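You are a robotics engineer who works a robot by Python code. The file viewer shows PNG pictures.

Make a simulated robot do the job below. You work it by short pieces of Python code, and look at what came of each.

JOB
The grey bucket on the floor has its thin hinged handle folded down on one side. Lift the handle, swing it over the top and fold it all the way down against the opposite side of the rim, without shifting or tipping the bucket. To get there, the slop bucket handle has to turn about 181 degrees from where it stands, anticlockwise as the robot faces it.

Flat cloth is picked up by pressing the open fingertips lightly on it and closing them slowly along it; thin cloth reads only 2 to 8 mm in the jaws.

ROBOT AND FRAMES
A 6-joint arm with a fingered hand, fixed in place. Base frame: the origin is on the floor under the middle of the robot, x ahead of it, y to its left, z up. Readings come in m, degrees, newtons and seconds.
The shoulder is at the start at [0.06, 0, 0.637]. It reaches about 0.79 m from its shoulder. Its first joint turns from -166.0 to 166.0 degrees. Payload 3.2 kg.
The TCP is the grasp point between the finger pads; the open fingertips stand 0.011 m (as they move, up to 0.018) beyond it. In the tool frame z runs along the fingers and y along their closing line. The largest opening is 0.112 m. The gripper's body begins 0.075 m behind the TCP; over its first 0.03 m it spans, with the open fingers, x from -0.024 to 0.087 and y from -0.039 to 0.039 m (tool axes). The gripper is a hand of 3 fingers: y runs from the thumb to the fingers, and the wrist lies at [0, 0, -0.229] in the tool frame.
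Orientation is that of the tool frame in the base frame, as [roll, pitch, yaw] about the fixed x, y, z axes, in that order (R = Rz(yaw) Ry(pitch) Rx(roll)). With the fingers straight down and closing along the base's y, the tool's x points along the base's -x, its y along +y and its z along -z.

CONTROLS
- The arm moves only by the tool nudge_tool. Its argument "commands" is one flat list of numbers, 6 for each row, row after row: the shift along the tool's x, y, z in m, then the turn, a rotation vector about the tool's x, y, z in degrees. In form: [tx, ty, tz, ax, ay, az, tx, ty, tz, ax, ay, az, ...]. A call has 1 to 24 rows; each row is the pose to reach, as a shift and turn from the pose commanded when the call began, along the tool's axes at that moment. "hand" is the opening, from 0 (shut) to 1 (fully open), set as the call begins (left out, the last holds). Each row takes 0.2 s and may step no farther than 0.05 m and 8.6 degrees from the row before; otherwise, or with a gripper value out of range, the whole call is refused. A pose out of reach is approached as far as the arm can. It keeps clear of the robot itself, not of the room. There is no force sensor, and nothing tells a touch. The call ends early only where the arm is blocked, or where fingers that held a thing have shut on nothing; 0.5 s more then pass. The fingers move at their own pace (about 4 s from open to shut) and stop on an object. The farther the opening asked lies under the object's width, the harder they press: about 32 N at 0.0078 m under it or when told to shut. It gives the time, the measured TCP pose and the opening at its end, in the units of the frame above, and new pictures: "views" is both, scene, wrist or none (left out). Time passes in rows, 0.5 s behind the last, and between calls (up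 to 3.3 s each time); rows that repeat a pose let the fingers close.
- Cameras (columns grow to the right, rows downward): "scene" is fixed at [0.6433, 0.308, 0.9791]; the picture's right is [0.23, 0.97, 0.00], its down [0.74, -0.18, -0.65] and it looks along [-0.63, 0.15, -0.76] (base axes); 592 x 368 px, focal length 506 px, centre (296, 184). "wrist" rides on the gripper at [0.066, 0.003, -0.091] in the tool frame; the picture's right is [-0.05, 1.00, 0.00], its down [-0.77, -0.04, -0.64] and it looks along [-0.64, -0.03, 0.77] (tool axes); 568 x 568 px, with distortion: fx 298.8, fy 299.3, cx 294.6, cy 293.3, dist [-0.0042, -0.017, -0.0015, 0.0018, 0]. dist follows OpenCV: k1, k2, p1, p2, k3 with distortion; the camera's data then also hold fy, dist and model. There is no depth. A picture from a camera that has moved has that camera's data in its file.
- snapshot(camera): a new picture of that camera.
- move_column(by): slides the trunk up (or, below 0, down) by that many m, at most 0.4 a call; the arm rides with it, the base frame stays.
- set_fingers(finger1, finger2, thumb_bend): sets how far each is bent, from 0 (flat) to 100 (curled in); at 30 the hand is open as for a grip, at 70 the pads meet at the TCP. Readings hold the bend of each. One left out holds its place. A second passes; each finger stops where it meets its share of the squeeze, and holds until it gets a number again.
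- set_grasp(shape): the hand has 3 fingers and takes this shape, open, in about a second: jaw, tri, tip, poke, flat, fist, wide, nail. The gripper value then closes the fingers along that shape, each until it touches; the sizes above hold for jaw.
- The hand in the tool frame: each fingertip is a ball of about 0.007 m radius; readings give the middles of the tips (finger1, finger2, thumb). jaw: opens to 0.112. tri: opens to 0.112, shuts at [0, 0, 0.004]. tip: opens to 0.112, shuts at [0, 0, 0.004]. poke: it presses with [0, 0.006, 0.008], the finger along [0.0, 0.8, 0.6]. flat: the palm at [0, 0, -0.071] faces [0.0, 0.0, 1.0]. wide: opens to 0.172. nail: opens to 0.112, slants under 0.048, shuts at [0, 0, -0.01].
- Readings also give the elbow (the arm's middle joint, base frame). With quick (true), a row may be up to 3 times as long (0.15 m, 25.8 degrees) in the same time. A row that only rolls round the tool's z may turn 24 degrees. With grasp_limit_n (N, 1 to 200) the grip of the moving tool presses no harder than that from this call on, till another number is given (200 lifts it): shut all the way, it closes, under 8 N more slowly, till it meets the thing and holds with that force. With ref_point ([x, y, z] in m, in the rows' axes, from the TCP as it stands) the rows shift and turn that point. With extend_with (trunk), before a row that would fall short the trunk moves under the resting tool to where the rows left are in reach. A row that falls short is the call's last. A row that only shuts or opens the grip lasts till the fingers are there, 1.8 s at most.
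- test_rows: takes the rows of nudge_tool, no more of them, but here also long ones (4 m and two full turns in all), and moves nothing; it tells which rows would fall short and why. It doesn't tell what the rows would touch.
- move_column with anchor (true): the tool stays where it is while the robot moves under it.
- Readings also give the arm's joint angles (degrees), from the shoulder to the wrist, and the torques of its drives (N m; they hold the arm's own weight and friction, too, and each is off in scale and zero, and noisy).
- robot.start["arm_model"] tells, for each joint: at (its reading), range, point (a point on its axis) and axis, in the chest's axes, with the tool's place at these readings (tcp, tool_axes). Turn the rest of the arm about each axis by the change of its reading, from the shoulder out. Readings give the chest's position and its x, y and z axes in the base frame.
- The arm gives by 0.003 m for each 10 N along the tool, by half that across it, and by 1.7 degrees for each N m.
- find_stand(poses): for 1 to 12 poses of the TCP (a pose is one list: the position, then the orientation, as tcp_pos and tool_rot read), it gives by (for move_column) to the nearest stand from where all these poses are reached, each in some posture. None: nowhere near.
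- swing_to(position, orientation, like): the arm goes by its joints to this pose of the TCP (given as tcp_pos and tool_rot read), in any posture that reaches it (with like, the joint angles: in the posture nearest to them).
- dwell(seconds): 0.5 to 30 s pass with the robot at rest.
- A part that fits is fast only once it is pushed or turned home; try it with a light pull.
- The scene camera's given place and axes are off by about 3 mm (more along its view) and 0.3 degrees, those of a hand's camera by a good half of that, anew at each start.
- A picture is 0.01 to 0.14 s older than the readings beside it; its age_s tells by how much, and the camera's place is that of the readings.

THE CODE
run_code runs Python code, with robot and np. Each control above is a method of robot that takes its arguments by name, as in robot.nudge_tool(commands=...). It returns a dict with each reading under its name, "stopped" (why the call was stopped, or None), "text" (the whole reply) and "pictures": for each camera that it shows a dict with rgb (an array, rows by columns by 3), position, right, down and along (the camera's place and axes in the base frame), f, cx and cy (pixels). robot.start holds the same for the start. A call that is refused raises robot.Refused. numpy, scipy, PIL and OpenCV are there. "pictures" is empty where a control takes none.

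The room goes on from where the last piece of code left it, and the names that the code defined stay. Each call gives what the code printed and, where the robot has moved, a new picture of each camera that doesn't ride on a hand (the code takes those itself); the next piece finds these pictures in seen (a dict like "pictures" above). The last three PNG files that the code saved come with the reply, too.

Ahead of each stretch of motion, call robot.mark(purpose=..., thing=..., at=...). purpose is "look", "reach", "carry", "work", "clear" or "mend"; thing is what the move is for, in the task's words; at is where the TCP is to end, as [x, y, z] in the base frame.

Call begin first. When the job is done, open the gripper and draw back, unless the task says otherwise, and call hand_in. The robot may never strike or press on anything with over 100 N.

Request:
begin()

```text
The code runs in /workdir/runs/start0.
t: 0.0
tcp_pos: [0.0922, 0.4311, 0.5123]
tool_rot: [-179.9, 0.0, -180.0]
width: 0.1118
shape: jaw
bend: [30.0, 30.0, 30.0]
fingertips: [[0.0095, 0.0616, 0.0053], [-0.0099, 0.062, 0.005], [-0.0003, -0.0631, 0.0044]]
joint angles: [-85.8, 35.0, 0.0, 89.4, -17.7, 65.2, -21.9]
joint torques: [0.81, -8.58, -0.3, -3.83, -0.05, -0.13, 0.2]
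elbow: [0.0765, 0.1969, 0.8618]
trunk travel left (down, up): [-0.12, 0.47]
chest position: [0.0005, 0.0006, 0.6359]
chest axes: [[1.0, 0.0, 0.0001], [0.0, 1.0, -0.0002], [-0.0001, 0.0002, 1.0]]
at 0 s; pictures: scene
```

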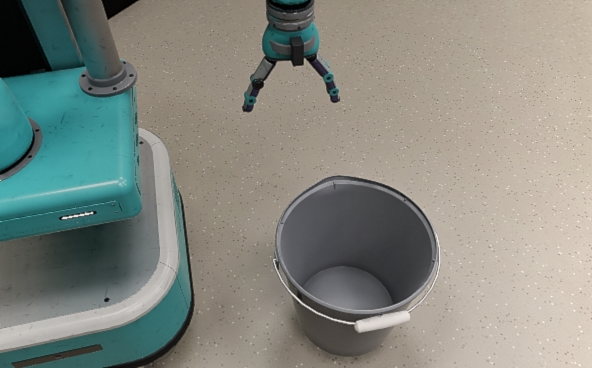

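```python
import numpy as np, cv2
from PIL import Image
s=robot.start
for k,v in s.items():
    if k not in('pictures',): print(k, v)
p=s['pictures']['scene']
print({k:v for k,v in p.items() if k!='rgb'})
im=Image.fromarray(p['rgb'])
im.crop((250,160,470,368)).resize((1100,1040),Image.BICUBIC).save('scene_crop.png')
w=robot.snapshot(camera='wrist')
pw=w['pictures']['wrist']
print({k:v for k,v in pw.items() if k!='rgb'})
Image.fromarray(pw['rgb']).resize((1136,1136),Image.BICUBIC).save('wrist0.png')
```

```text
stopped None
text t: 0.0
tcp_pos: [0.0922, 0.4311, 0.5123]
tool_rot: [-179.9, 0.0, -180.0]
width: 0.1118
shape: jaw
bend: [30.0, 30.0, 30.0]
fingertips: [[0.0095, 0.0616, 0.0053], [-0.0099, 0.062, 0.005], [-0.0003, -0.0631, 0.0044]]
joint angles: [-85.8, 35.0, 0.0, 89.4, -17.7, 65.2, -21.9]
joint torques: [0.81, -8.58, -0.3, -3.83, -0.05, -0.13, 0.2]
elbow: [0.0765, 0.1969, 0.8618]
trunk travel left (down, up): [-0.12, 0.47]
chest position: [0.0005, 0.0006, 0.6359]
chest axes: [[1.0, 0.0, 0.0001], [0.0, 1.0, -0.0002], [-0.0001, 0.0002, 1.0]]
t 0.0
tcp_pos [0.0922, 0.4311, 0.5123]
tool_rot [-179.9, 0.0, -180.0]
width 0.1118
shape jaw
bend [30.0, 30.0, 30.0]
fingertips [[0.0095, 0.0616, 0.0053], [-0.0099, 0.062, 0.005], [-0.0003, -0.0631, 0.0044]]
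joint angles [-85.8, 35.0, 0.0, 89.4, -17.7, 65.2, -21.9]
joint torques [0.81, -8.58, -0.3, -3.83, -0.05, -0.13, 0.2]
elbow [0.0765, 0.1969, 0.8618]
trunk travel left (down, up) [-0.12, 0.47]
chest position [0.0005, 0.0006, 0.6359]
chest axes [[1.0, 0.0, 0.0001], [0.0, 1.0, -0.0002], [-0.0001, 0.0002, 1.0]]
arm_model {'at': [-85.83, 34.97, 0.0, 89.45, -17.72, 65.16, -21.89], 'range': [[-164.0, 164.0], [-84.0, 118.0], [0.0, 0.0], [2.0, 147.0], [-164.0, 164.0], [-164.0, 164.0], [-172.0, 172.0]], 'point': [[0.06, -0.0001, -0.1522], [0.06, -0.0001, 0.0001], [0.0637, 0.0506, 0.0728], [0.0744, 0.1966, 0.223], [0.0808, 0.2845, 0.2038], [0.0915, 0.4307, 0.1034], [0.0915, 0.4307, 0.0334]], 'axis': [[-0.0001, 0.0002, -1.0], [-0.9974, 0.0727, 0.0001], [0.0, 0.0, 0.0], [-0.9974, 0.0727, 0.0001], [0.06, 0.8229, -0.5651], [-0.8035, 0.323, -0.5], [-0.0001, 0.0002, -1.0]], 'slides': [False, False, False, False, False, False, False], 'tcp': [0.0914, 0.4307, -0.1253], 'tool_axes': [[-1.0, 0.0001, 0.0001], [0.0001, 1.0, 0.0002], [-0.0001, 0.0002, -1.0]]}
{'position': array([0.6433, 0.308 , 0.9791]), 'right': array([0.2305, 0.9731, 0.    ]), 'down': array([ 0.7399, -0.1753, -0.6495]), 'along': array([-0.632 ,  0.1497, -0.7603]), 'f': 505.5, 'cx': 296.0, 'cy': 184.0, 'age_s': 0.078}
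{'position': array([0.0265, 0.4327, 0.6031]), 'right': array([ 4.760e-02,  9.989e-01, -3.000e-04]), 'down': array([ 0.7707, -0.0365,  0.6362]), 'along': array([ 0.6355, -0.0305, -0.7716]), 'f': 298.8, 'cx': 294.6, 'cy': 293.3, 'fy': 299.3, 'dist': array([-0.0042, -0.017 , -0.0015,  0.0018,  0.    ]), 'model': 'radial', 'age_s': 0.053}
at 0 s; pictures: scene_crop.png, wrist0.png
```

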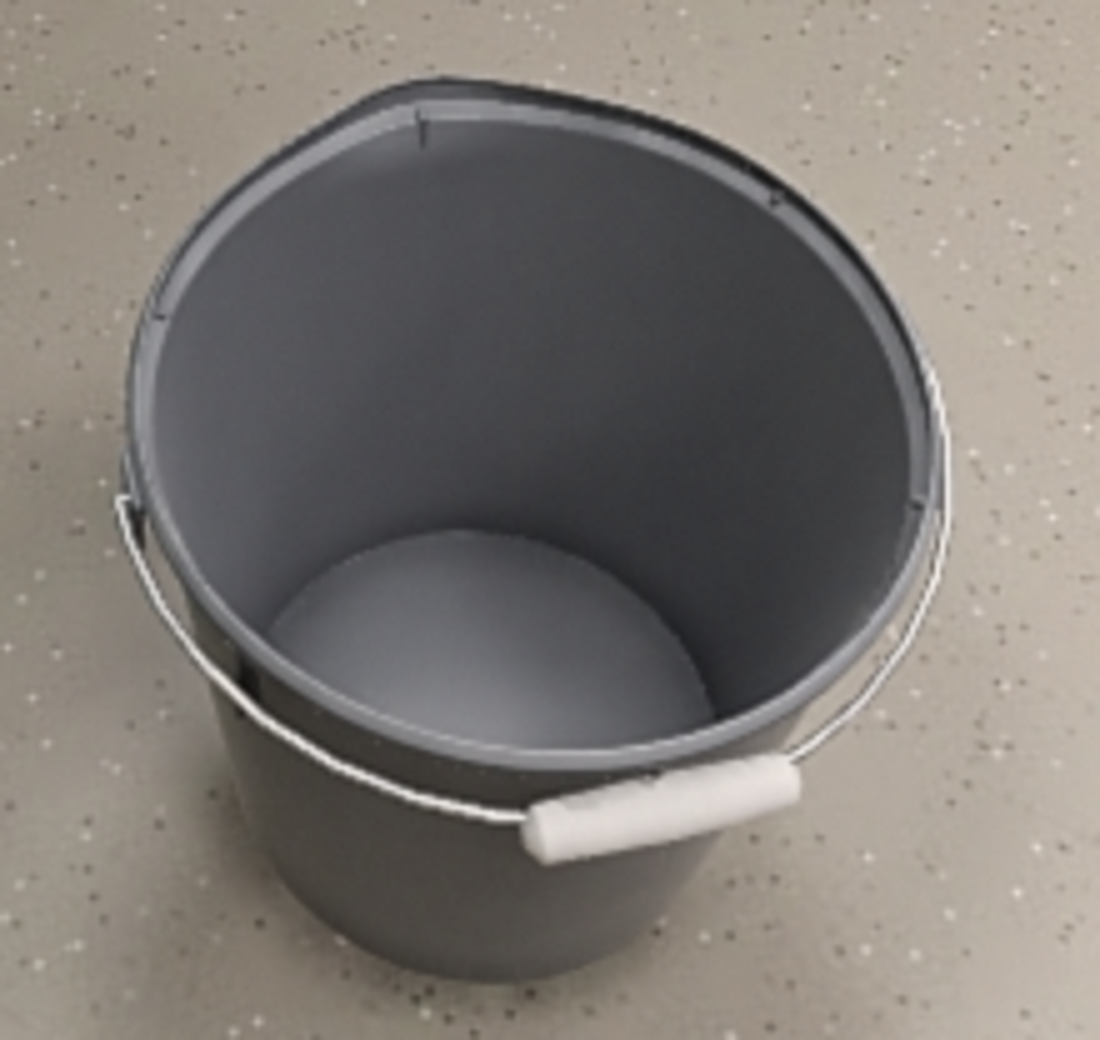

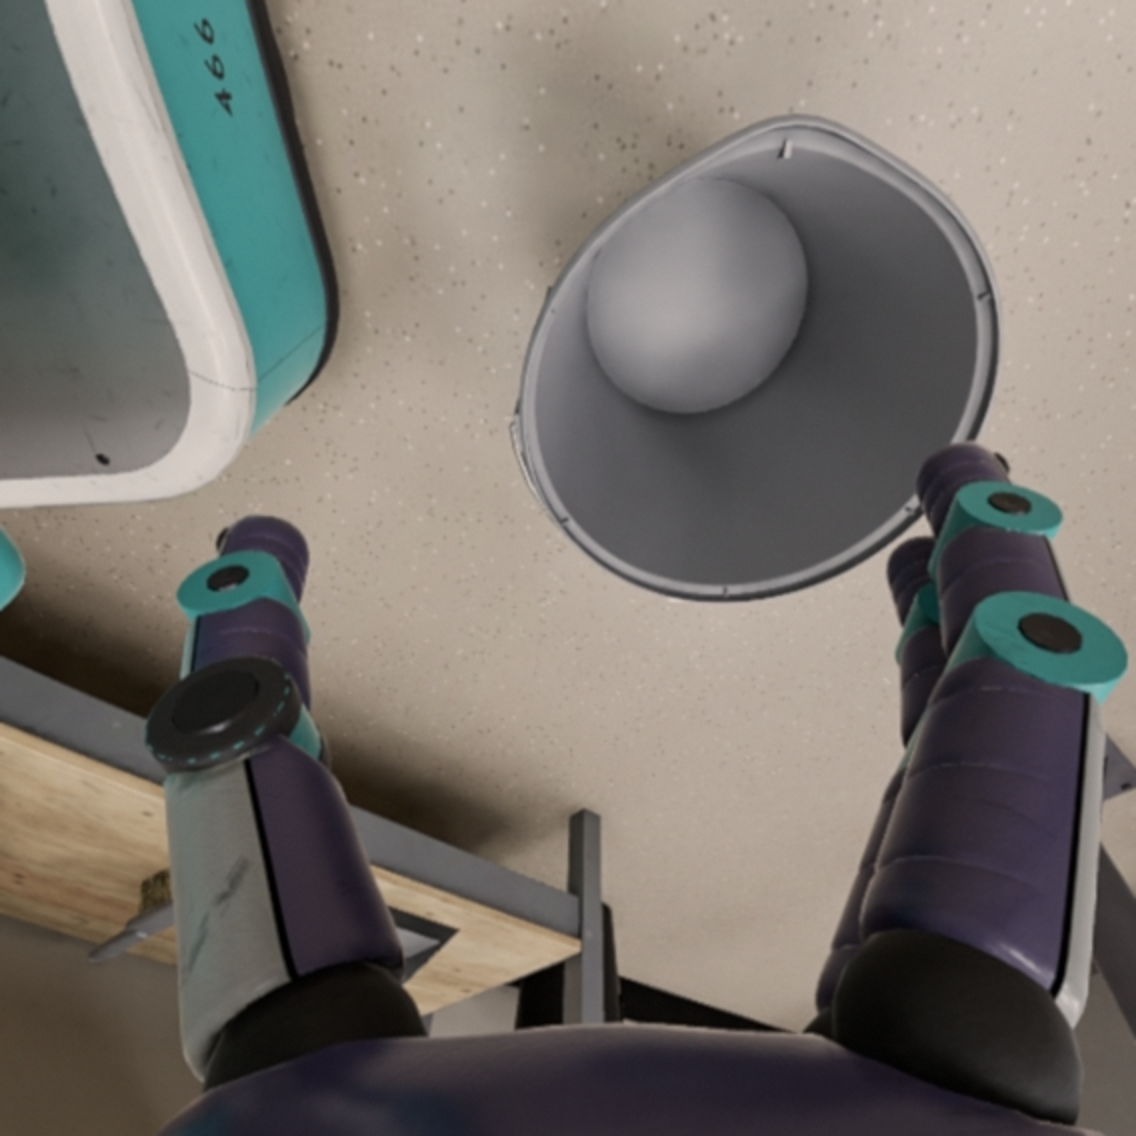

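```python
ps=s['pictures']['scene']
def avg(cam,n=8):
    L=[robot.snapshot(camera=cam)['pictures'][cam] for _ in range(n)]
    d=dict(L[-1]); d['rgb']=np.mean([l['rgb'].astype(float) for l in L],0).round().astype(np.uint8); return d
ps=avg('scene'); pw0=avg('wrist')
def crop(p,box,sc,name,pts=None,grid=True):
    im=Image.fromarray(p['rgb']).crop(box).resize(((box[2]-box[0])*sc,(box[3]-box[1])*sc),Image.BICUBIC)
    a=np.array(im).copy()
    if grid:
        for u in range((box[0]//10+1)*10,box[2],10):
            x=int((u-box[0]+.5)*sc); cv2.line(a,(x,0),(x,8),(255,0,0),1); cv2.putText(a,str(u),(x-12,20),0,.35,(255,0,0))
        for v in range((box[1]//10+1)*10,box[3],10):
            y=int((v-box[1]+.5)*sc); cv2.line(a,(0,y),(8,y),(255,0,0),1); cv2.putText(a,str(v),(10,y+4),0,.35,(255,0,0))
    if pts is not None:
        for P,c in pts:
            for u,v in P:
                cv2.circle(a,(int((u-box[0]+.5)*sc),int((v-box[1]+.5)*sc)),1,c,-1)
    Image.fromarray(a).save(name)
crop(ps,(262,235,342,325),12,'a.png')
crop(ps,(340,280,430,345),12,'b.png')
crop(ps,(400,200,460,310),10,'c.png')
print(robot.snapshot(camera='scene')['text'][:200])
```

```text
taken
at 0 s; pictures: a.png, b.png, c.png
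```

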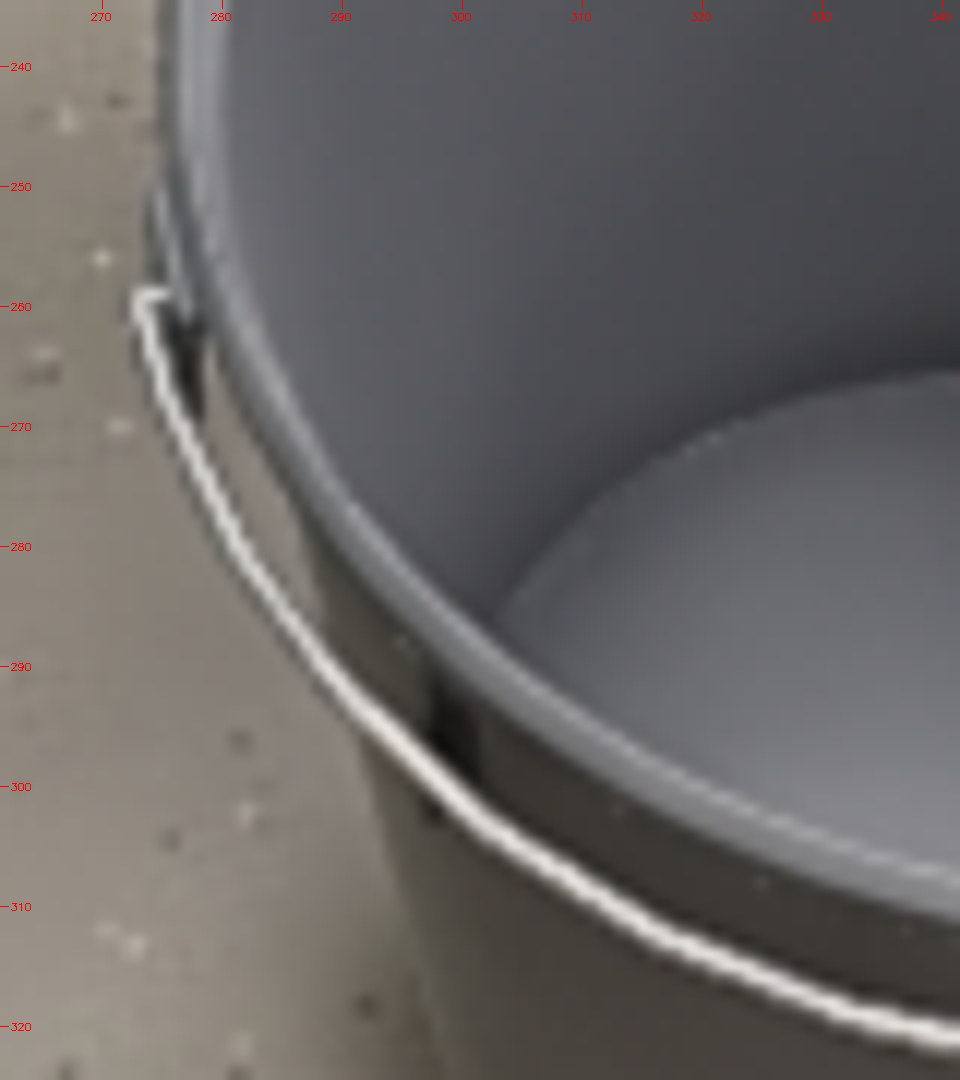

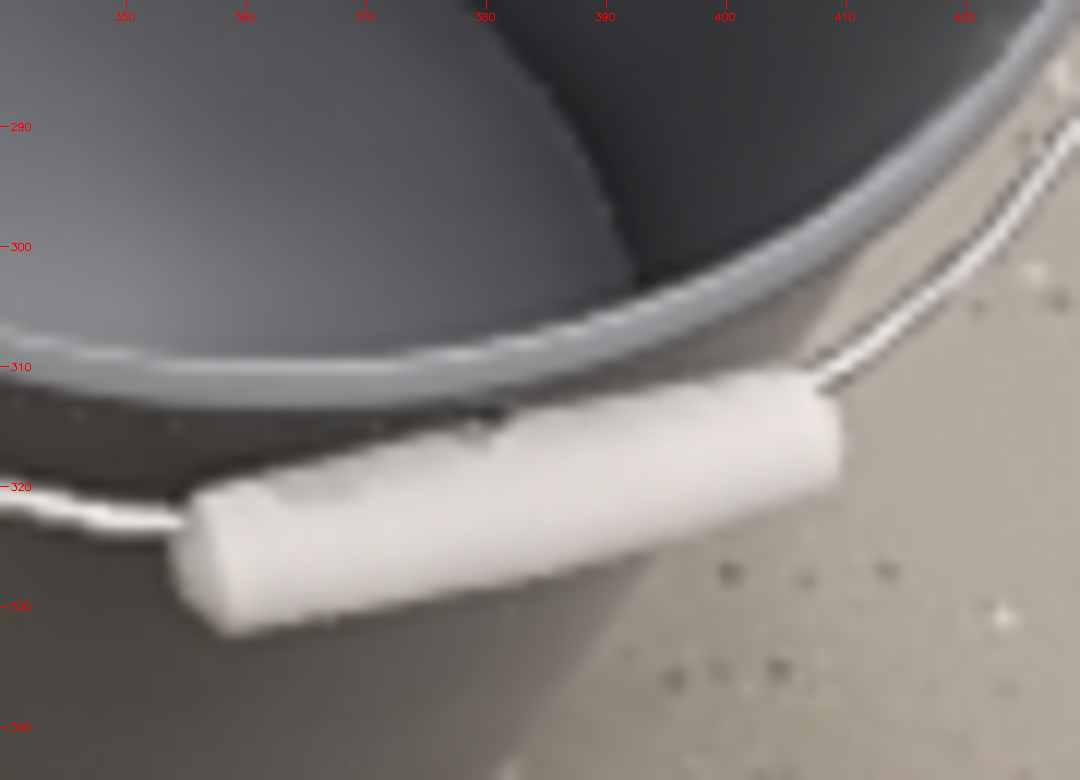

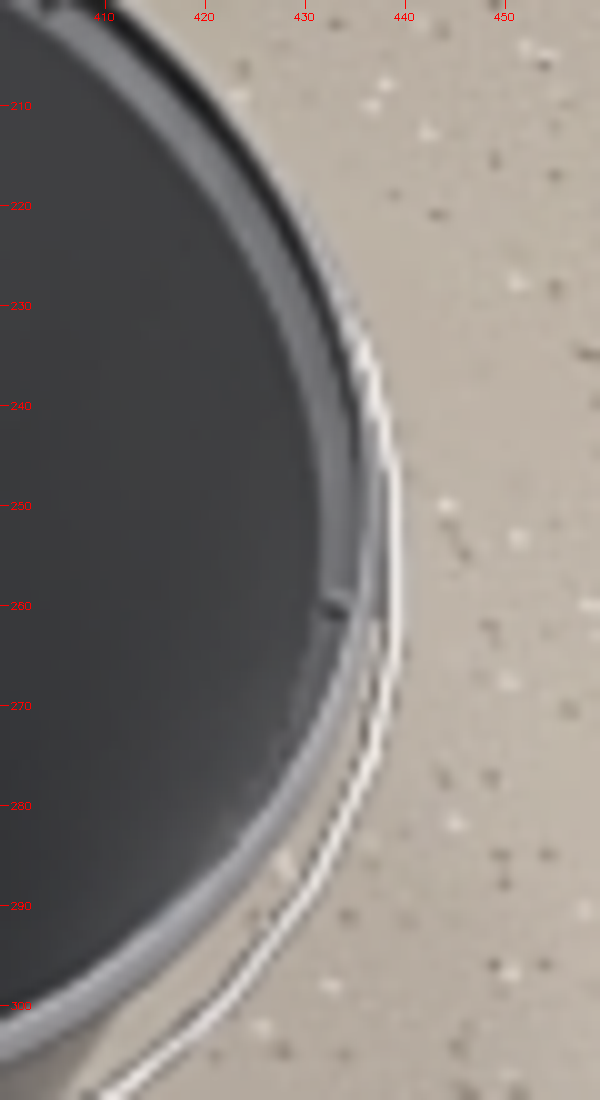

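```python
crop(pw0,(245,180,335,305),9,'a.png')
crop(pw0,(240,45,510,315),4,'b.png')
crop(ps,(260,165,450,365),5,'c.png')
```

```text
at 0 s; pictures: a.png, b.png, c.png
```

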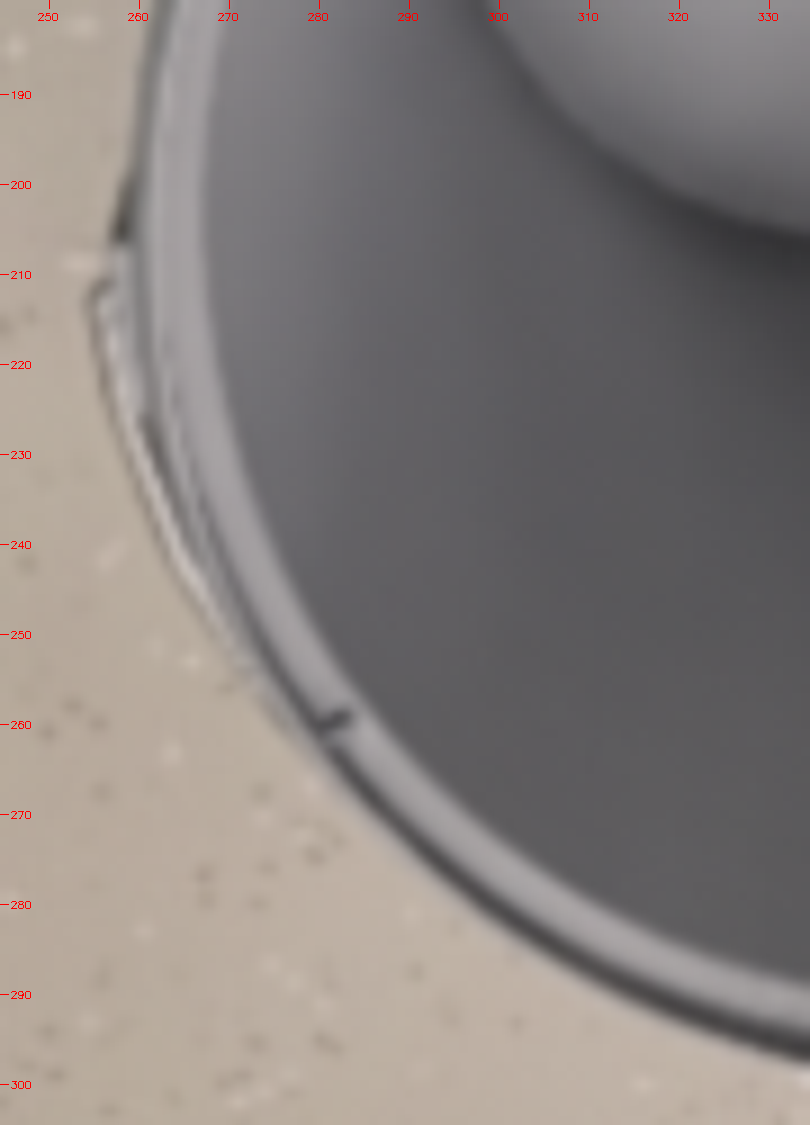

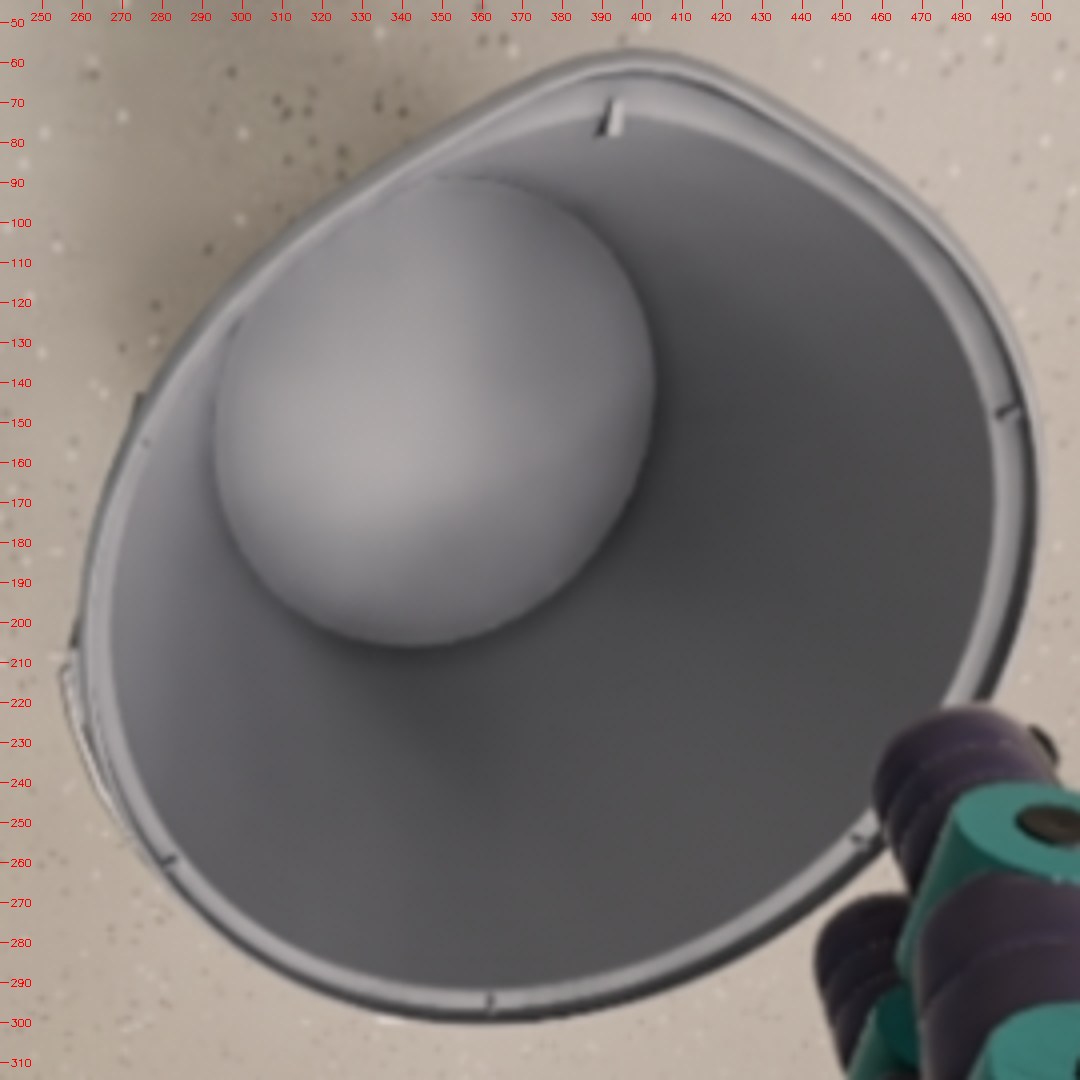

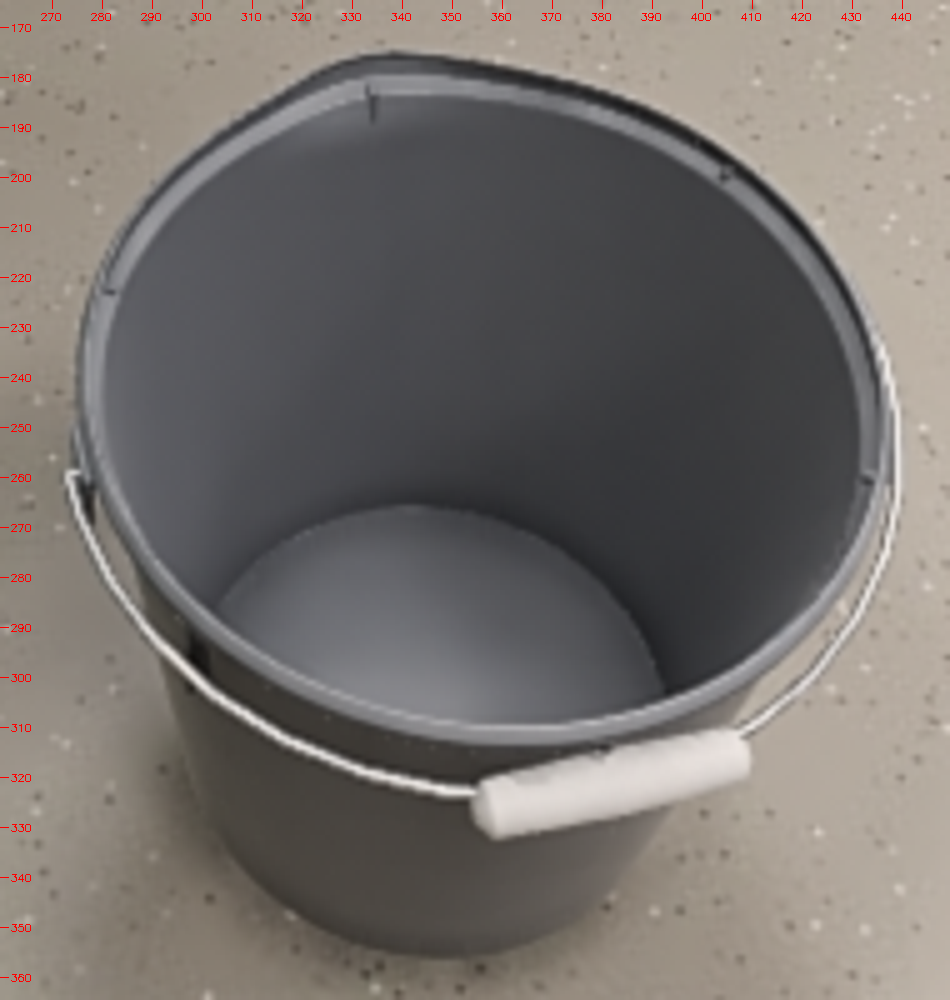

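```python
from scipy.optimize import least_squares
from scipy.spatial.transform import Rotation as Ro
def Kd(p):
    return np.array([[p['f'],0,p['cx']],[0,p.get('fy',p['f']),p['cy']],[0,0,1.]]), np.array(p.get('dist',np.zeros(5)),float)
def Rc(p): return np.array([p['right'],p['down'],p['along']],float)
def ray(p,uv):
    K,d=Kd(p); n=cv2.undistortPoints(np.array([[uv]],float),K,d)[0,0]
    v=Rc(p).T@np.array([n[0],n[1],1]); return np.array(p['position'],float),v/np.linalg.norm(v)
def proj(p,X):
    X=np.atleast_2d(X); K,d=Kd(p); c=(X-p['position'])@Rc(p).T
    return cv2.projectPoints(c.astype(float),np.zeros(3),np.zeros(3),K,d)[0][:,0]
def tri(*obs):
    A=np.zeros((3,3));b=np.zeros(3)
    for p,uv in obs:
        o,v=ray(p,uv); M=np.eye(3)-np.outer(v,v); A+=M;b+=M@o
    X=np.linalg.solve(A,b); return X,[ (proj(p,X)[0]-uv).round(1) for p,uv in obs]
def onz(p,uv,z):
    o,v=ray(p,uv); return o+v*(z-o[2])/v[2]
np.set_printoptions(precision=4,suppress=True)
for n,a,b in [('spout',(334,184),(392,74)),('rr',(404.7,199.3),(491.5,147)),('rf',(433,260.3),(453.8,254)),('lr',(281.7,222.7),(276,155)),('piv',(273.3,259.3),(256,212))]:
    print(n,*tri((ps,a),(pw0,b)))
```

```text
spout [0.0504 0.5243 0.2461] [array([ 0.7, -0.2]), array([-1.5,  0. ])]
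rr [0.12   0.6403 0.2518] [array([ 1.1, -0.7]), array([-2.5,  0.1])]
rf [0.2553 0.6375 0.2531] [array([ 1.1, -0.6]), array([-1.7, -0.2])]
lr [0.1184 0.4067 0.2483] [array([ 0.3, -0. ]), array([-0.5, -0.1])]
piv [0.1865 0.3761 0.2436] [array([-0.3, -0. ]), array([0.4, 0.1])]
at 0 s; pictures: none, as the robot has not moved
```

```python
from scipy.ndimage import map_coordinates, gaussian_filter
def gray(p): return p['rgb'].astype(float).mean(2)
gs=gray(ps); gw=gray(pw0)
for z in (0.23,0.2436,0.255):
    print(z,[onz(ps,uv,z) for uv in [(357,326),(382.5,321),(407.5,315.3)]])
# wire points
wire=[(273.6,261),(275,266),(277,271),(280,277.5),(283.5,283),(290,292),(296,297.5),(302,303),(310,308),(317,312.5),(324,315.5),(331,318.5),(340,321),(350,322.7),(410,310),(416,305),(422,299.5),(427,293),(431,287.5),(434,281),(437,274.5),(438.5,267),(439.2,260),(439.2,250),(438,243),(436,235)]
W=[]
for i,uv in enumerate(wire):
    uv=np.array(uv,float); n=uv-np.array([357,245.]); n/=np.linalg.norm(n)
    t=np.linspace(-1.5,1.5,31); v=map_coordinates(gs,[uv[1]+t*n[1],uv[0]+t*n[0]],order=3); W.append(uv+n*t[v.argmax()])
W=np.array(W)
for uv in W:
    X=onz(ps,uv,0.2436); d=X[:2]-[0.188,0.522]; print(uv.round(1),X,np.hypot(*d).round(4),np.degrees(np.arctan2(d[1],d[0])).round(1))
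def circ(c,r,z,a0=0,a1=360,n=120):
    a=np.radians(np.linspace(a0,a1,n)); return np.c_[c[0]+r*np.cos(a),c[1]+r*np.sin(a),np.full(n,z)]
C=circ((0.188,0.522),0.14,0.258); C2=circ((0.188,0.522),0.131,0.25)
crop(ps,(260,165,450,365),5,'c.png',[(proj(ps,C),(255,0,0)),(proj(ps,C2),(0,255,0))])
crop(pw0,(240,45,510,315),4,'b.png',[(proj(pw0,C),(255,0,0)),(proj(pw0,C2),(0,255,0))])
```

```text
0.23 [array([0.3284, 0.4811, 0.23  ]), array([0.3297, 0.523 , 0.23  ]), array([0.3297, 0.5651, 0.23  ])]
0.2436 [array([0.3341, 0.478 , 0.2436]), array([0.3354, 0.5191, 0.2436]), array([0.3353, 0.5604, 0.2436])]
0.255 [array([0.3389, 0.4753, 0.255 ]), array([0.3401, 0.5158, 0.255 ]), array([0.3401, 0.5565, 0.255 ])]
[273.5 261. ] [0.19   0.3762 0.2436] 0.1458 -89.2
[275. 266.] [0.2002 0.3767 0.2436] 0.1458 -85.2
[277. 271.] [0.2104 0.378  0.2436] 0.1458 -81.2
[280.1 277.5] [0.2235 0.3804 0.2436] 0.146 -75.9
[283.4 283. ] [0.235  0.3835 0.2436] 0.1462 -71.3
[290.2 291.9] [0.2532 0.3907 0.2436] 0.1466 -63.6
[296.  297.5] [0.2652 0.3976 0.2436] 0.1464 -58.2
[301.9 303.1] [0.277  0.4044 0.2436] 0.1475 -52.9
[309.8 308.2] [0.2884 0.4145 0.2436] 0.1471 -46.9
[316.9 312.6] [0.2982 0.4236 0.2436] 0.1478 -41.8
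[324.  315.4] [0.3054 0.4332 0.2436] 0.1472 -37.1
[331.1 318.3] [0.3126 0.4425 0.2436] 0.1478 -32.5
[340.  320.8] [0.3198 0.455  0.2436] 0.1479 -27.0
[350.  322.8] [0.3266 0.469  0.2436] 0.1483 -20.9
[409.8 309.8] [0.3274 0.5674 0.2436] 0.1466 18.1
[415.9 304.9] [0.3218 0.58   0.2436] 0.1458 23.4
[422.2 299.6] [0.3154 0.5932 0.2436] 0.1459 29.2
[427.1 293.1] [0.3063 0.6055 0.2436] 0.1448 35.2
[431.1 287.5] [0.2985 0.6158 0.2436] 0.1449 40.3
[434.1 281. ] [0.2884 0.6254 0.2436] 0.1441 45.8
[437.  274.5] [0.2781 0.635  0.2436] 0.1445 51.4
[438.4 267. ] [0.2652 0.6432 0.2436] 0.1437 57.5
[439.2 260. ] [0.2528 0.6501 0.2436] 0.1435 63.1
[439.1 250. ] [0.2341 0.6581 0.2436] 0.1437 71.3
[438. 243.] [0.2203 0.6621 0.2436] 0.1438 77.0
[435.9 235. ] [0.2038 0.6654 0.2436] 0.1443 83.7
at 0 s; pictures: c.png, b.png
```

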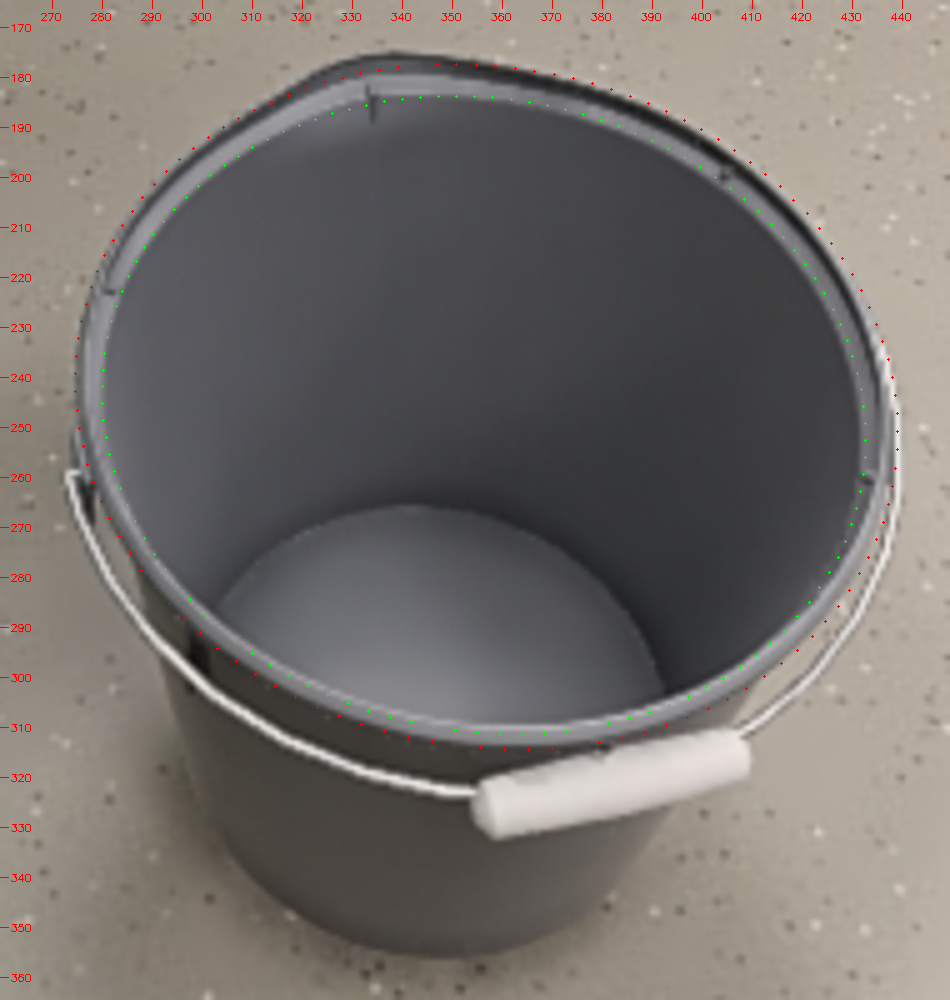

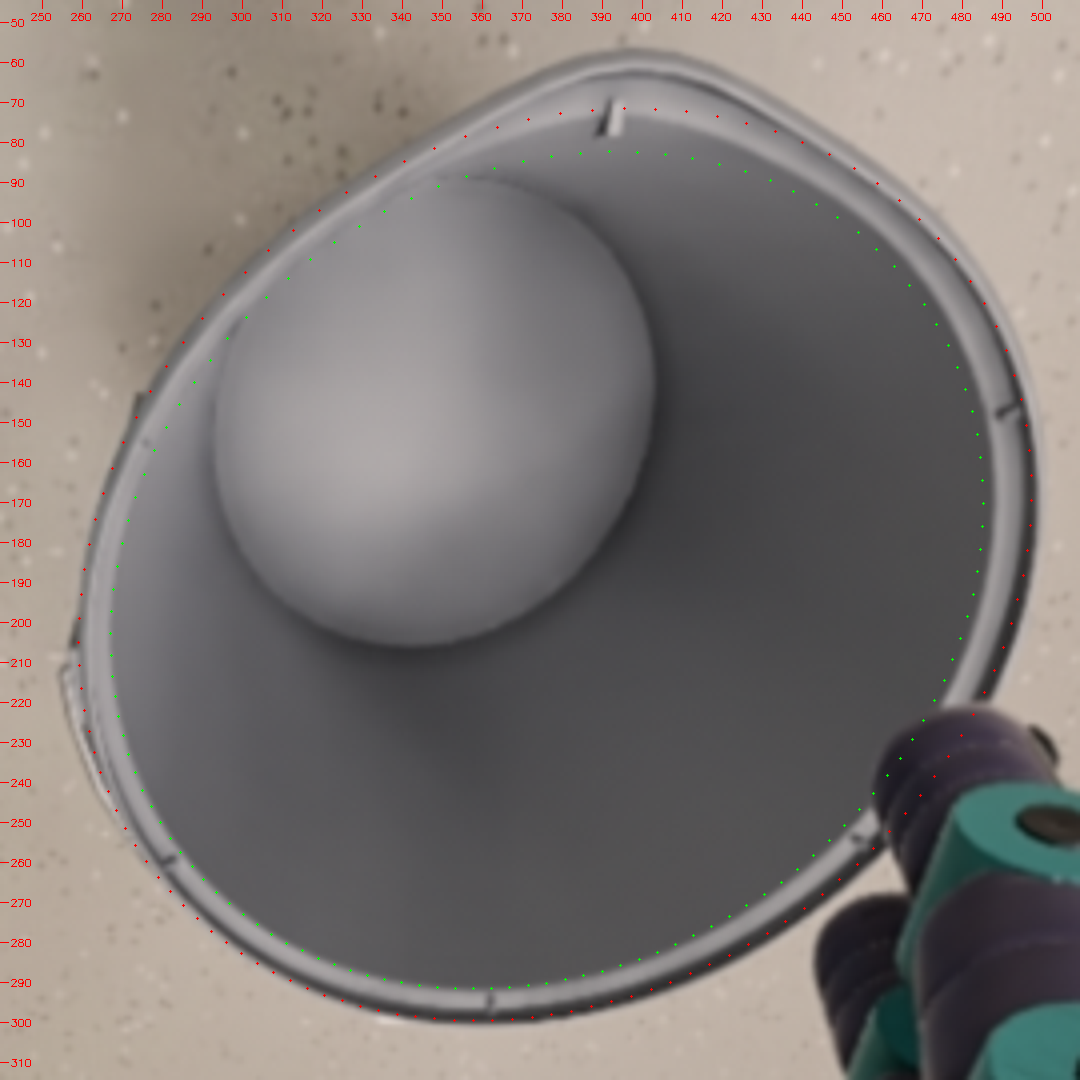

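```python
am=s['arm_model']
q0=np.array(am['at']); PT=np.array(am['point']); AX=np.array(am['axis']); RG=np.array(am['range'])
T0=np.array(am['tcp']); TA=np.array(am['tool_axes']).T
J=[0,1,3,4,5,6]
def fk(q,h=0.6359,all=False):
    R=np.eye(3); t=np.zeros(3); pts=[]
    for j in J:
        pts.append(R@PT[j]+t)
        a=AX[j]/np.linalg.norm(AX[j]); Rj=cv2.Rodrigues(a*np.radians(q[j]-q0[j]))[0]
        t=R@(PT[j]-Rj@PT[j])+t; R=R@Rj
    c=np.array([0.0005,0.0006,h])
    if all: return R@T0+t+c,R@TA,np.array(pts)+c
    return R@T0+t+c,R@TA
def ik(P,R,q,h):
    def f(x):
        qq=np.zeros(7); qq[J]=x; p,r=fk(qq,h)
        return np.r_[p-P,0.2*Ro.from_matrix(r@R.T).as_rotvec()]
    x0=np.clip(np.array(q)[J],RG[J,0]+1e-3,RG[J,1]-1e-3)
    r=least_squares(f,x0,bounds=(RG[J,0],RG[J,1]),x_scale=50,max_nfev=60)
    qq=np.zeros(7); qq[J]=r.x; return qq,np.linalg.norm(r.fun)
print(np.linalg.norm(np.diff(PT[J],axis=0),axis=1))
def Rtool(gam,beta,sgn=1):
    # gam: lean of the hand toward +x (deg); beta: lean toward the robot (-y); sgn +1: two fingers on the +x side
    g=np.radians(gam); b=np.radians(beta)
    back=np.array([np.sin(g)*np.cos(b),-np.sin(b),np.cos(g)*np.cos(b)])
    z=-back; y=sgn*np.array([np.cos(g),0,-np.sin(g)]); x=np.cross(y,z)
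    return np.c_[x,y,z]
def rpy(R): return Ro.from_matrix(R).as_euler('xyz',degrees=True)
for P,gs_ in (([0.335,0.51,0.24],(0,20,40,60,80,90)),([0.04,0.51,0.25],(0,-20,-40,-60,-80,-90))):
  for g in gs_:
    out=[]
    for b in (0,10,20,30,40,50,60):
        r=robot.find_stand(poses=[list(P)+list(rpy(Rtool(g,b,1)))])
        out.append(r.get('by'))
    print(P,g,out)
print(r)
crop(ps,(225,0,355,125),8,'a.png')
```

```text
[0.1523 0.2976 0.0902 0.1777 0.07  ]
[0.335, 0.51, 0.24] 0 [None, None, -0.1, -0.1, -0.1, -0.1, -0.1]
[0.335, 0.51, 0.24] 20 [None, None, None, None, -0.1, -0.1, -0.1]
[0.335, 0.51, 0.24] 40 [None, None, None, None, None, -0.1, -0.1]
[0.335, 0.51, 0.24] 60 [None, None, None, None, None, None, None]
[0.335, 0.51, 0.24] 80 [None, None, None, None, None, None, None]
[0.335, 0.51, 0.24] 90 [None, None, None, None, None, None, None]
[0.04, 0.51, 0.25] 0 [-0.1, -0.1, -0.1, 0.0, 0.0, 0.0, 0.0]
[0.04, 0.51, 0.25] -20 [-0.1, -0.1, -0.1, 0.0, 0.0, 0.0, 0.0]
[0.04, 0.51, 0.25] -40 [None, None, None, None, None, None, 0.0]
[0.04, 0.51, 0.25] -60 [None, None, None, None, None, None, None]
[0.04, 0.51, 0.25] -80 [None, None, None, None, None, None, None]
[0.04, 0.51, 0.25] -90 [None, None, None, None, None, None, None]
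{'stopped': None, 'text': 'by: None', 'by': None, 'pictures': {}}
at 0 s; pictures: scene, a.png
```

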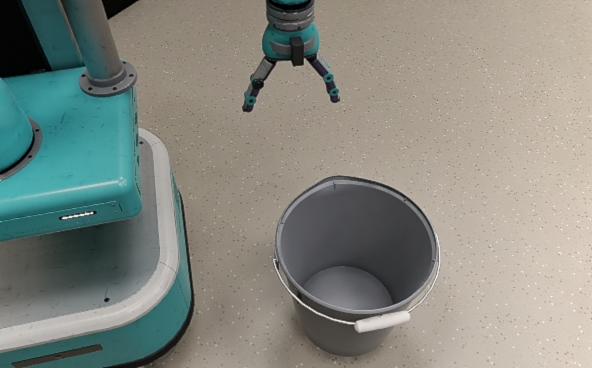

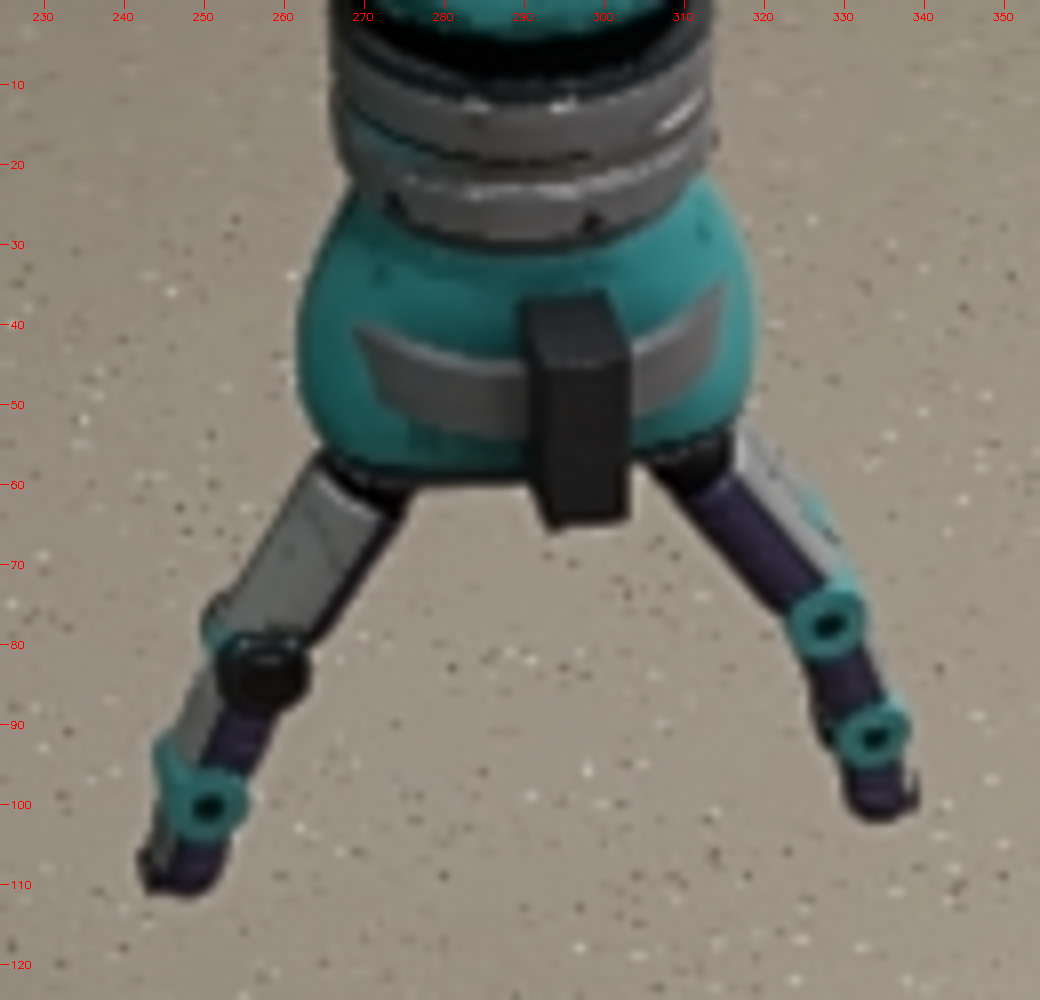

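```python
from scipy.spatial.transform import Slerp
Rstart=Ro.from_euler('xyz',s['tool_rot'],degrees=True).as_matrix(); Pstart=np.array(s['tcp_pos'])
def track(P0,R0,P1,R1,q,h,n=8):
    sl=Slerp([0,1],Ro.from_matrix([R0,R1]))
    for t in np.linspace(0,1,n+1)[1:]:
        q,e=ik(P0+(P1-P0)*t,sl(t).as_matrix(),q,h)
    return q,e
h=0.6359-0.115
for sgn in (-1,1):
  for g,b in ((0,15),(0,20),(0,25),(0,30),(10,30),(10,35),(20,40),(30,45)):
    q,e=track(Pstart-[0,0,.115],Rstart,np.array([0.345,0.51,0.225]),Rtool(g,b,sgn),q0,h)
    print(sgn,g,b,q.round(0),round(e,4))
# finger joints in the tool frame from the wrist picture
def intool(p,uv,xt,P,R):
    o,v=ray(p,uv); o=R.T@(o-P); v=R.T@v; return o+v*(xt-o[0])/v[0]
for n,uv,xt in (('f1 DIP',(504.5,251.5),0.019),('f1 PIP',(525,316),0.02),('th DIP',(113.5,288.5),0.009),('th PIP',(107.5,350),0.012)):
    print(n,intool(pw0,uv,xt,Pstart,Rstart))
for n,uv,xt in (('f2 DIP',(333.8,91.6),-0.019),('f2 PIP',(328,77.4),-0.02),('f2 MCP',(310,55),-0.015),('th DIP',(250.5,100.3),-0.009),('th PIP',(257.5,83.5),-0.012),('th MCP',(272,57),-0.005)):
    print(n,intool(ps,uv,xt,Pstart,Rstart))
tips=np.array(s['fingertips'])@Rstart.T+Pstart
print(proj(ps,tips),proj(pw0,tips))
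```

```text
-1 0 15 [ -58.   76.    0.   47.   -2.   52. -143.] 0.0
-1 0 20 [ -57.   72.    0.   56.    8.   41. -148.] 0.0
-1 0 25 [ -55.   70.    0.   64.   22.   33. -158.] 0.0
-1 0 30 [ -54.   69.    0.   69.   39.   27. -172.] 0.0011
-1 10 30 [ -51.   73.    0.   59.   34.   43. -172.] 0.0
-1 10 35 [ -51.   74.    0.   59.   37.   42. -172.] 0.0145
-1 20 40 [ -48.   81.    0.   47.   36.   57. -172.] 0.0237
-1 30 45 [ -43.  106.    0.    2.   32.   84. -170.] 0.0205
1 0 15 [-58.  76.   0.  47.  -2.  52.  37.] 0.0
1 0 20 [-57.  72.   0.  57.   8.  41.  32.] 0.0
1 0 25 [-55.  70.   0.  64.  22.  33.  22.] 0.0
1 0 30 [-54.  69.   0.  70.  40.  27.   7.] 0.0
1 10 30 [-51.  73.   0.  59.  34.  43.   8.] 0.0
1 10 35 [-50.  72.   0.  65.  49.  39.  -5.] 0.0
1 20 40 [-46.  77.   0.  60.  52.  51. -10.] 0.0
1 30 45 [-44.  82.   0.  54.  54.  62. -11.] 0.0
f1 DIP [ 0.019   0.0579 -0.0193]
f1 PIP [ 0.02    0.0478 -0.0458]
th DIP [ 0.009  -0.0594 -0.0162]
th PIP [ 0.012  -0.0462 -0.0444]
f2 DIP [-0.019   0.0574 -0.0117]
f2 PIP [-0.02    0.0473 -0.0389]
f2 MCP [-0.015   0.0225 -0.0755]
th DIP [-0.009  -0.0594 -0.0103]
th PIP [-0.012  -0.0484 -0.0396]
th MCP [-0.005  -0.026  -0.0733]
[[330.4548  88.1721]
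 [334.4157  96.3134]
 [247.5312 104.7881]] [[467.6662 237.6067]
 [453.6376 280.8383]
 [138.8156 274.7055]]
at 0 s; pictures: none, as the robot has not moved
```

```python
def pose(r): return np.array(r['tcp_pos']),Ro.from_euler('xyz',r['tool_rot'],degrees=True).as_matrix()
def rows(poses,P0,R0):
    out=[]
    for P,R in poses:
        out+=list(R0.T@(np.array(P)-P0))+list(Ro.from_matrix(R0.T@R).as_rotvec(degrees=True))
    return [float(x) for x in out]
def line(P0,R0,P1,R1,n):
    sl=Slerp([0,1],Ro.from_matrix([R0,R1])); t=np.linspace(0,1,n+1)[1:]; u=0.35*t+0.65*(3*t*t-2*t**3)
    return [(P0+(np.array(P1)-P0)*k,sl(min(k,1)).as_matrix()) for k in u]
def show(r):
    for k in ('stopped','t','tcp_pos','tool_rot','width','bend','fingertips','joint angles','joint torques','chest position'): print(k,r.get(k))
Rg=Rtool(0,18,-1); Ppre=np.array([0.330,0.490,0.305])
robot.mark(purpose='reach',thing='bucket handle',at=[0.330,0.490,0.305])
r=robot.move_column(by=-0.11); show(r)
Pc,Rcm=pose(r)
pw1=avg('wrist',4)
path=line(Pc,Rcm,Ppre,Rg,16)
print(robot.test_rows(commands=rows(path+[(np.array([0.33,0.515,0.215]),Rg)],Pc,Rcm))['text'])
crop(pw1,(0,0,568,568),2,'a.png',grid=False)
```

```text
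stopped None
t 1.9
tcp_pos [0.0908, 0.4307, 0.4017]
tool_rot [-179.9, 0.0, -180.0]
width 0.1118
bend [30.0, 30.0, 30.0]
fingertips [[0.0095, 0.0616, 0.0053], [-0.0099, 0.062, 0.005], [-0.0003, -0.0631, 0.0044]]
joint angles [-85.9, 35.0, 0.0, 89.3, -17.8, 65.2, -21.9]
joint torques [0.5, -8.26, -0.41, -3.44, 0.02, -0.17, 0.25]
chest position [0.0008, 0.0006, 0.5289]
every row is in reach
fingertips at the last pose, as now bent (base frame): [[0.269, 0.507, 0.207], [0.269, 0.526, 0.214], [0.394, 0.517, 0.212]]
at 2 s; pictures: scene, a.png
```

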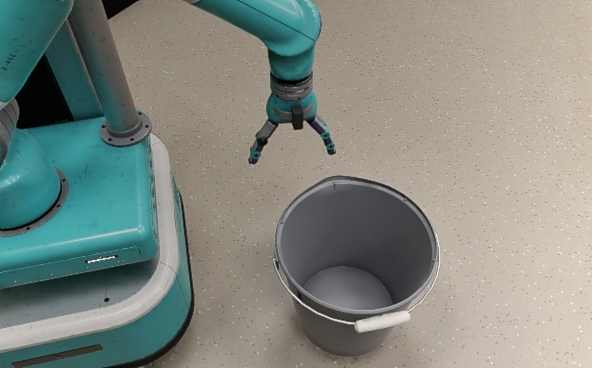

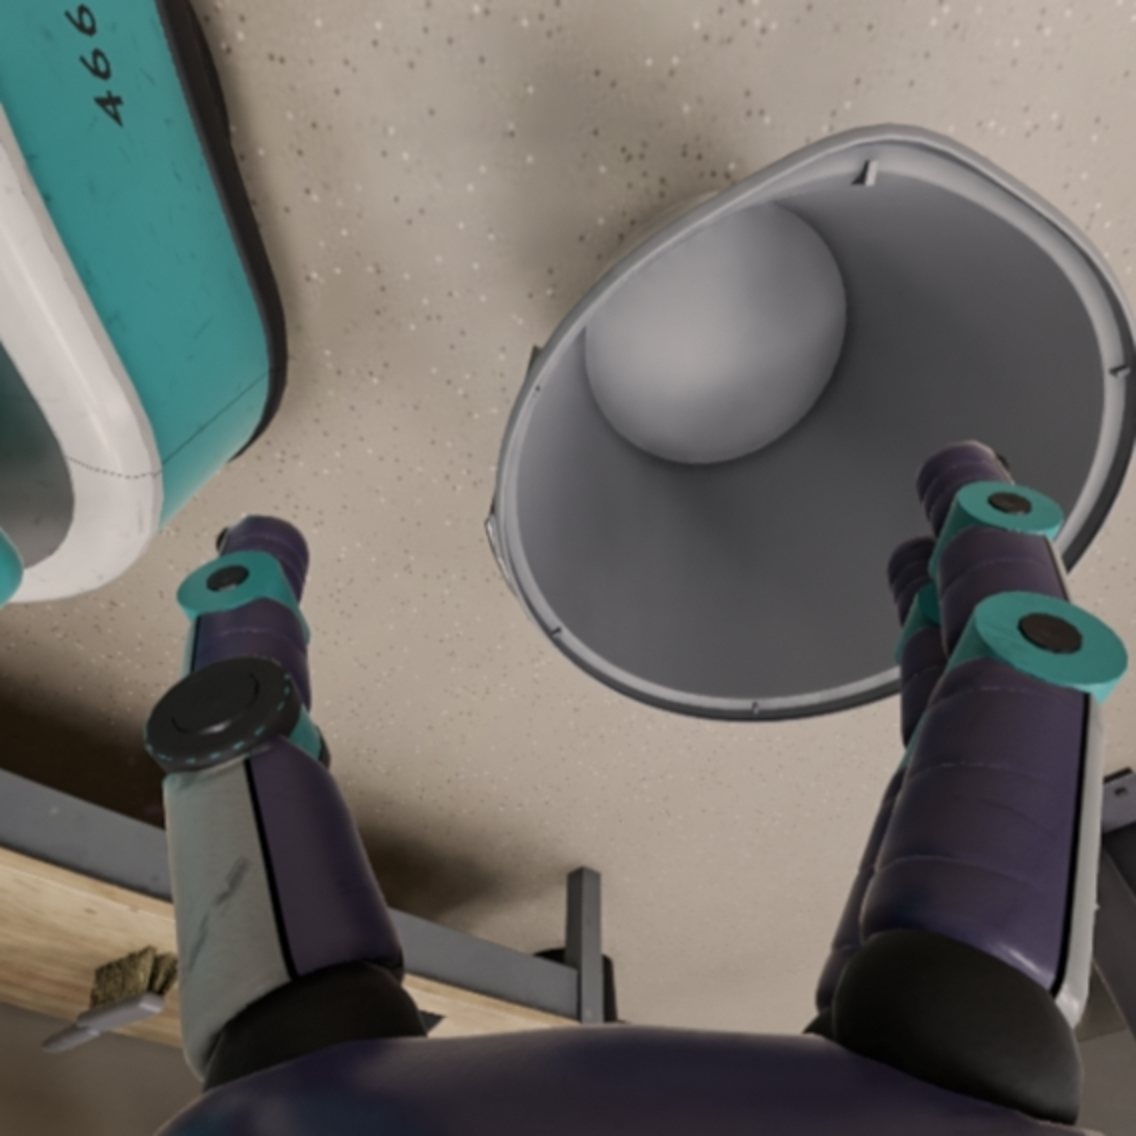

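```python
def go(path,**kw):
    global Pc,Rcm
    r=robot.nudge_tool(commands=rows(path,Pc,Rcm),**kw)
    Pc,Rcm=np.array(path[-1][0]),path[-1][1]
    show(r); P,R=pose(r); print('err',P-Pc,Ro.from_matrix(R@Rcm.T).as_rotvec(degrees=True))
    return r
robot.mark(purpose='reach',thing='bucket handle',at=list(map(float,Ppre)))
r=go(path,hand=0.45,grasp_limit_n=8); r2=r
pw2=avg('wrist',4); ps2=avg('scene',4)
crop(pw2,(0,0,568,568),2,'a.png',grid=False)
crop(ps2,(260,130,470,365),4,'b.png')
```

```text
stopped None
t 5.6
tcp_pos [0.3292, 0.4903, 0.3055]
tool_rot [179.8, 18.0, -90.1]
width 0.0505
bend [52.0, 52.0, 52.0]
fingertips [[0.0096, 0.0319, 0.0042], [-0.0101, 0.031, 0.0037], [-0.0005, -0.0332, 0.0043]]
joint angles [-57.3, 58.7, 0.0, 68.3, 3.8, 45.1, -145.2]
joint torques [0.78, -10.79, -0.89, -4.19, 0.09, -0.2, 0.13]
chest position [0.0008, 0.0006, 0.5288]
err [-0.0008  0.0003  0.0005] [ 0.0002  0.1902 -0.0382]
at 6 s; pictures: scene, a.png, b.png
```

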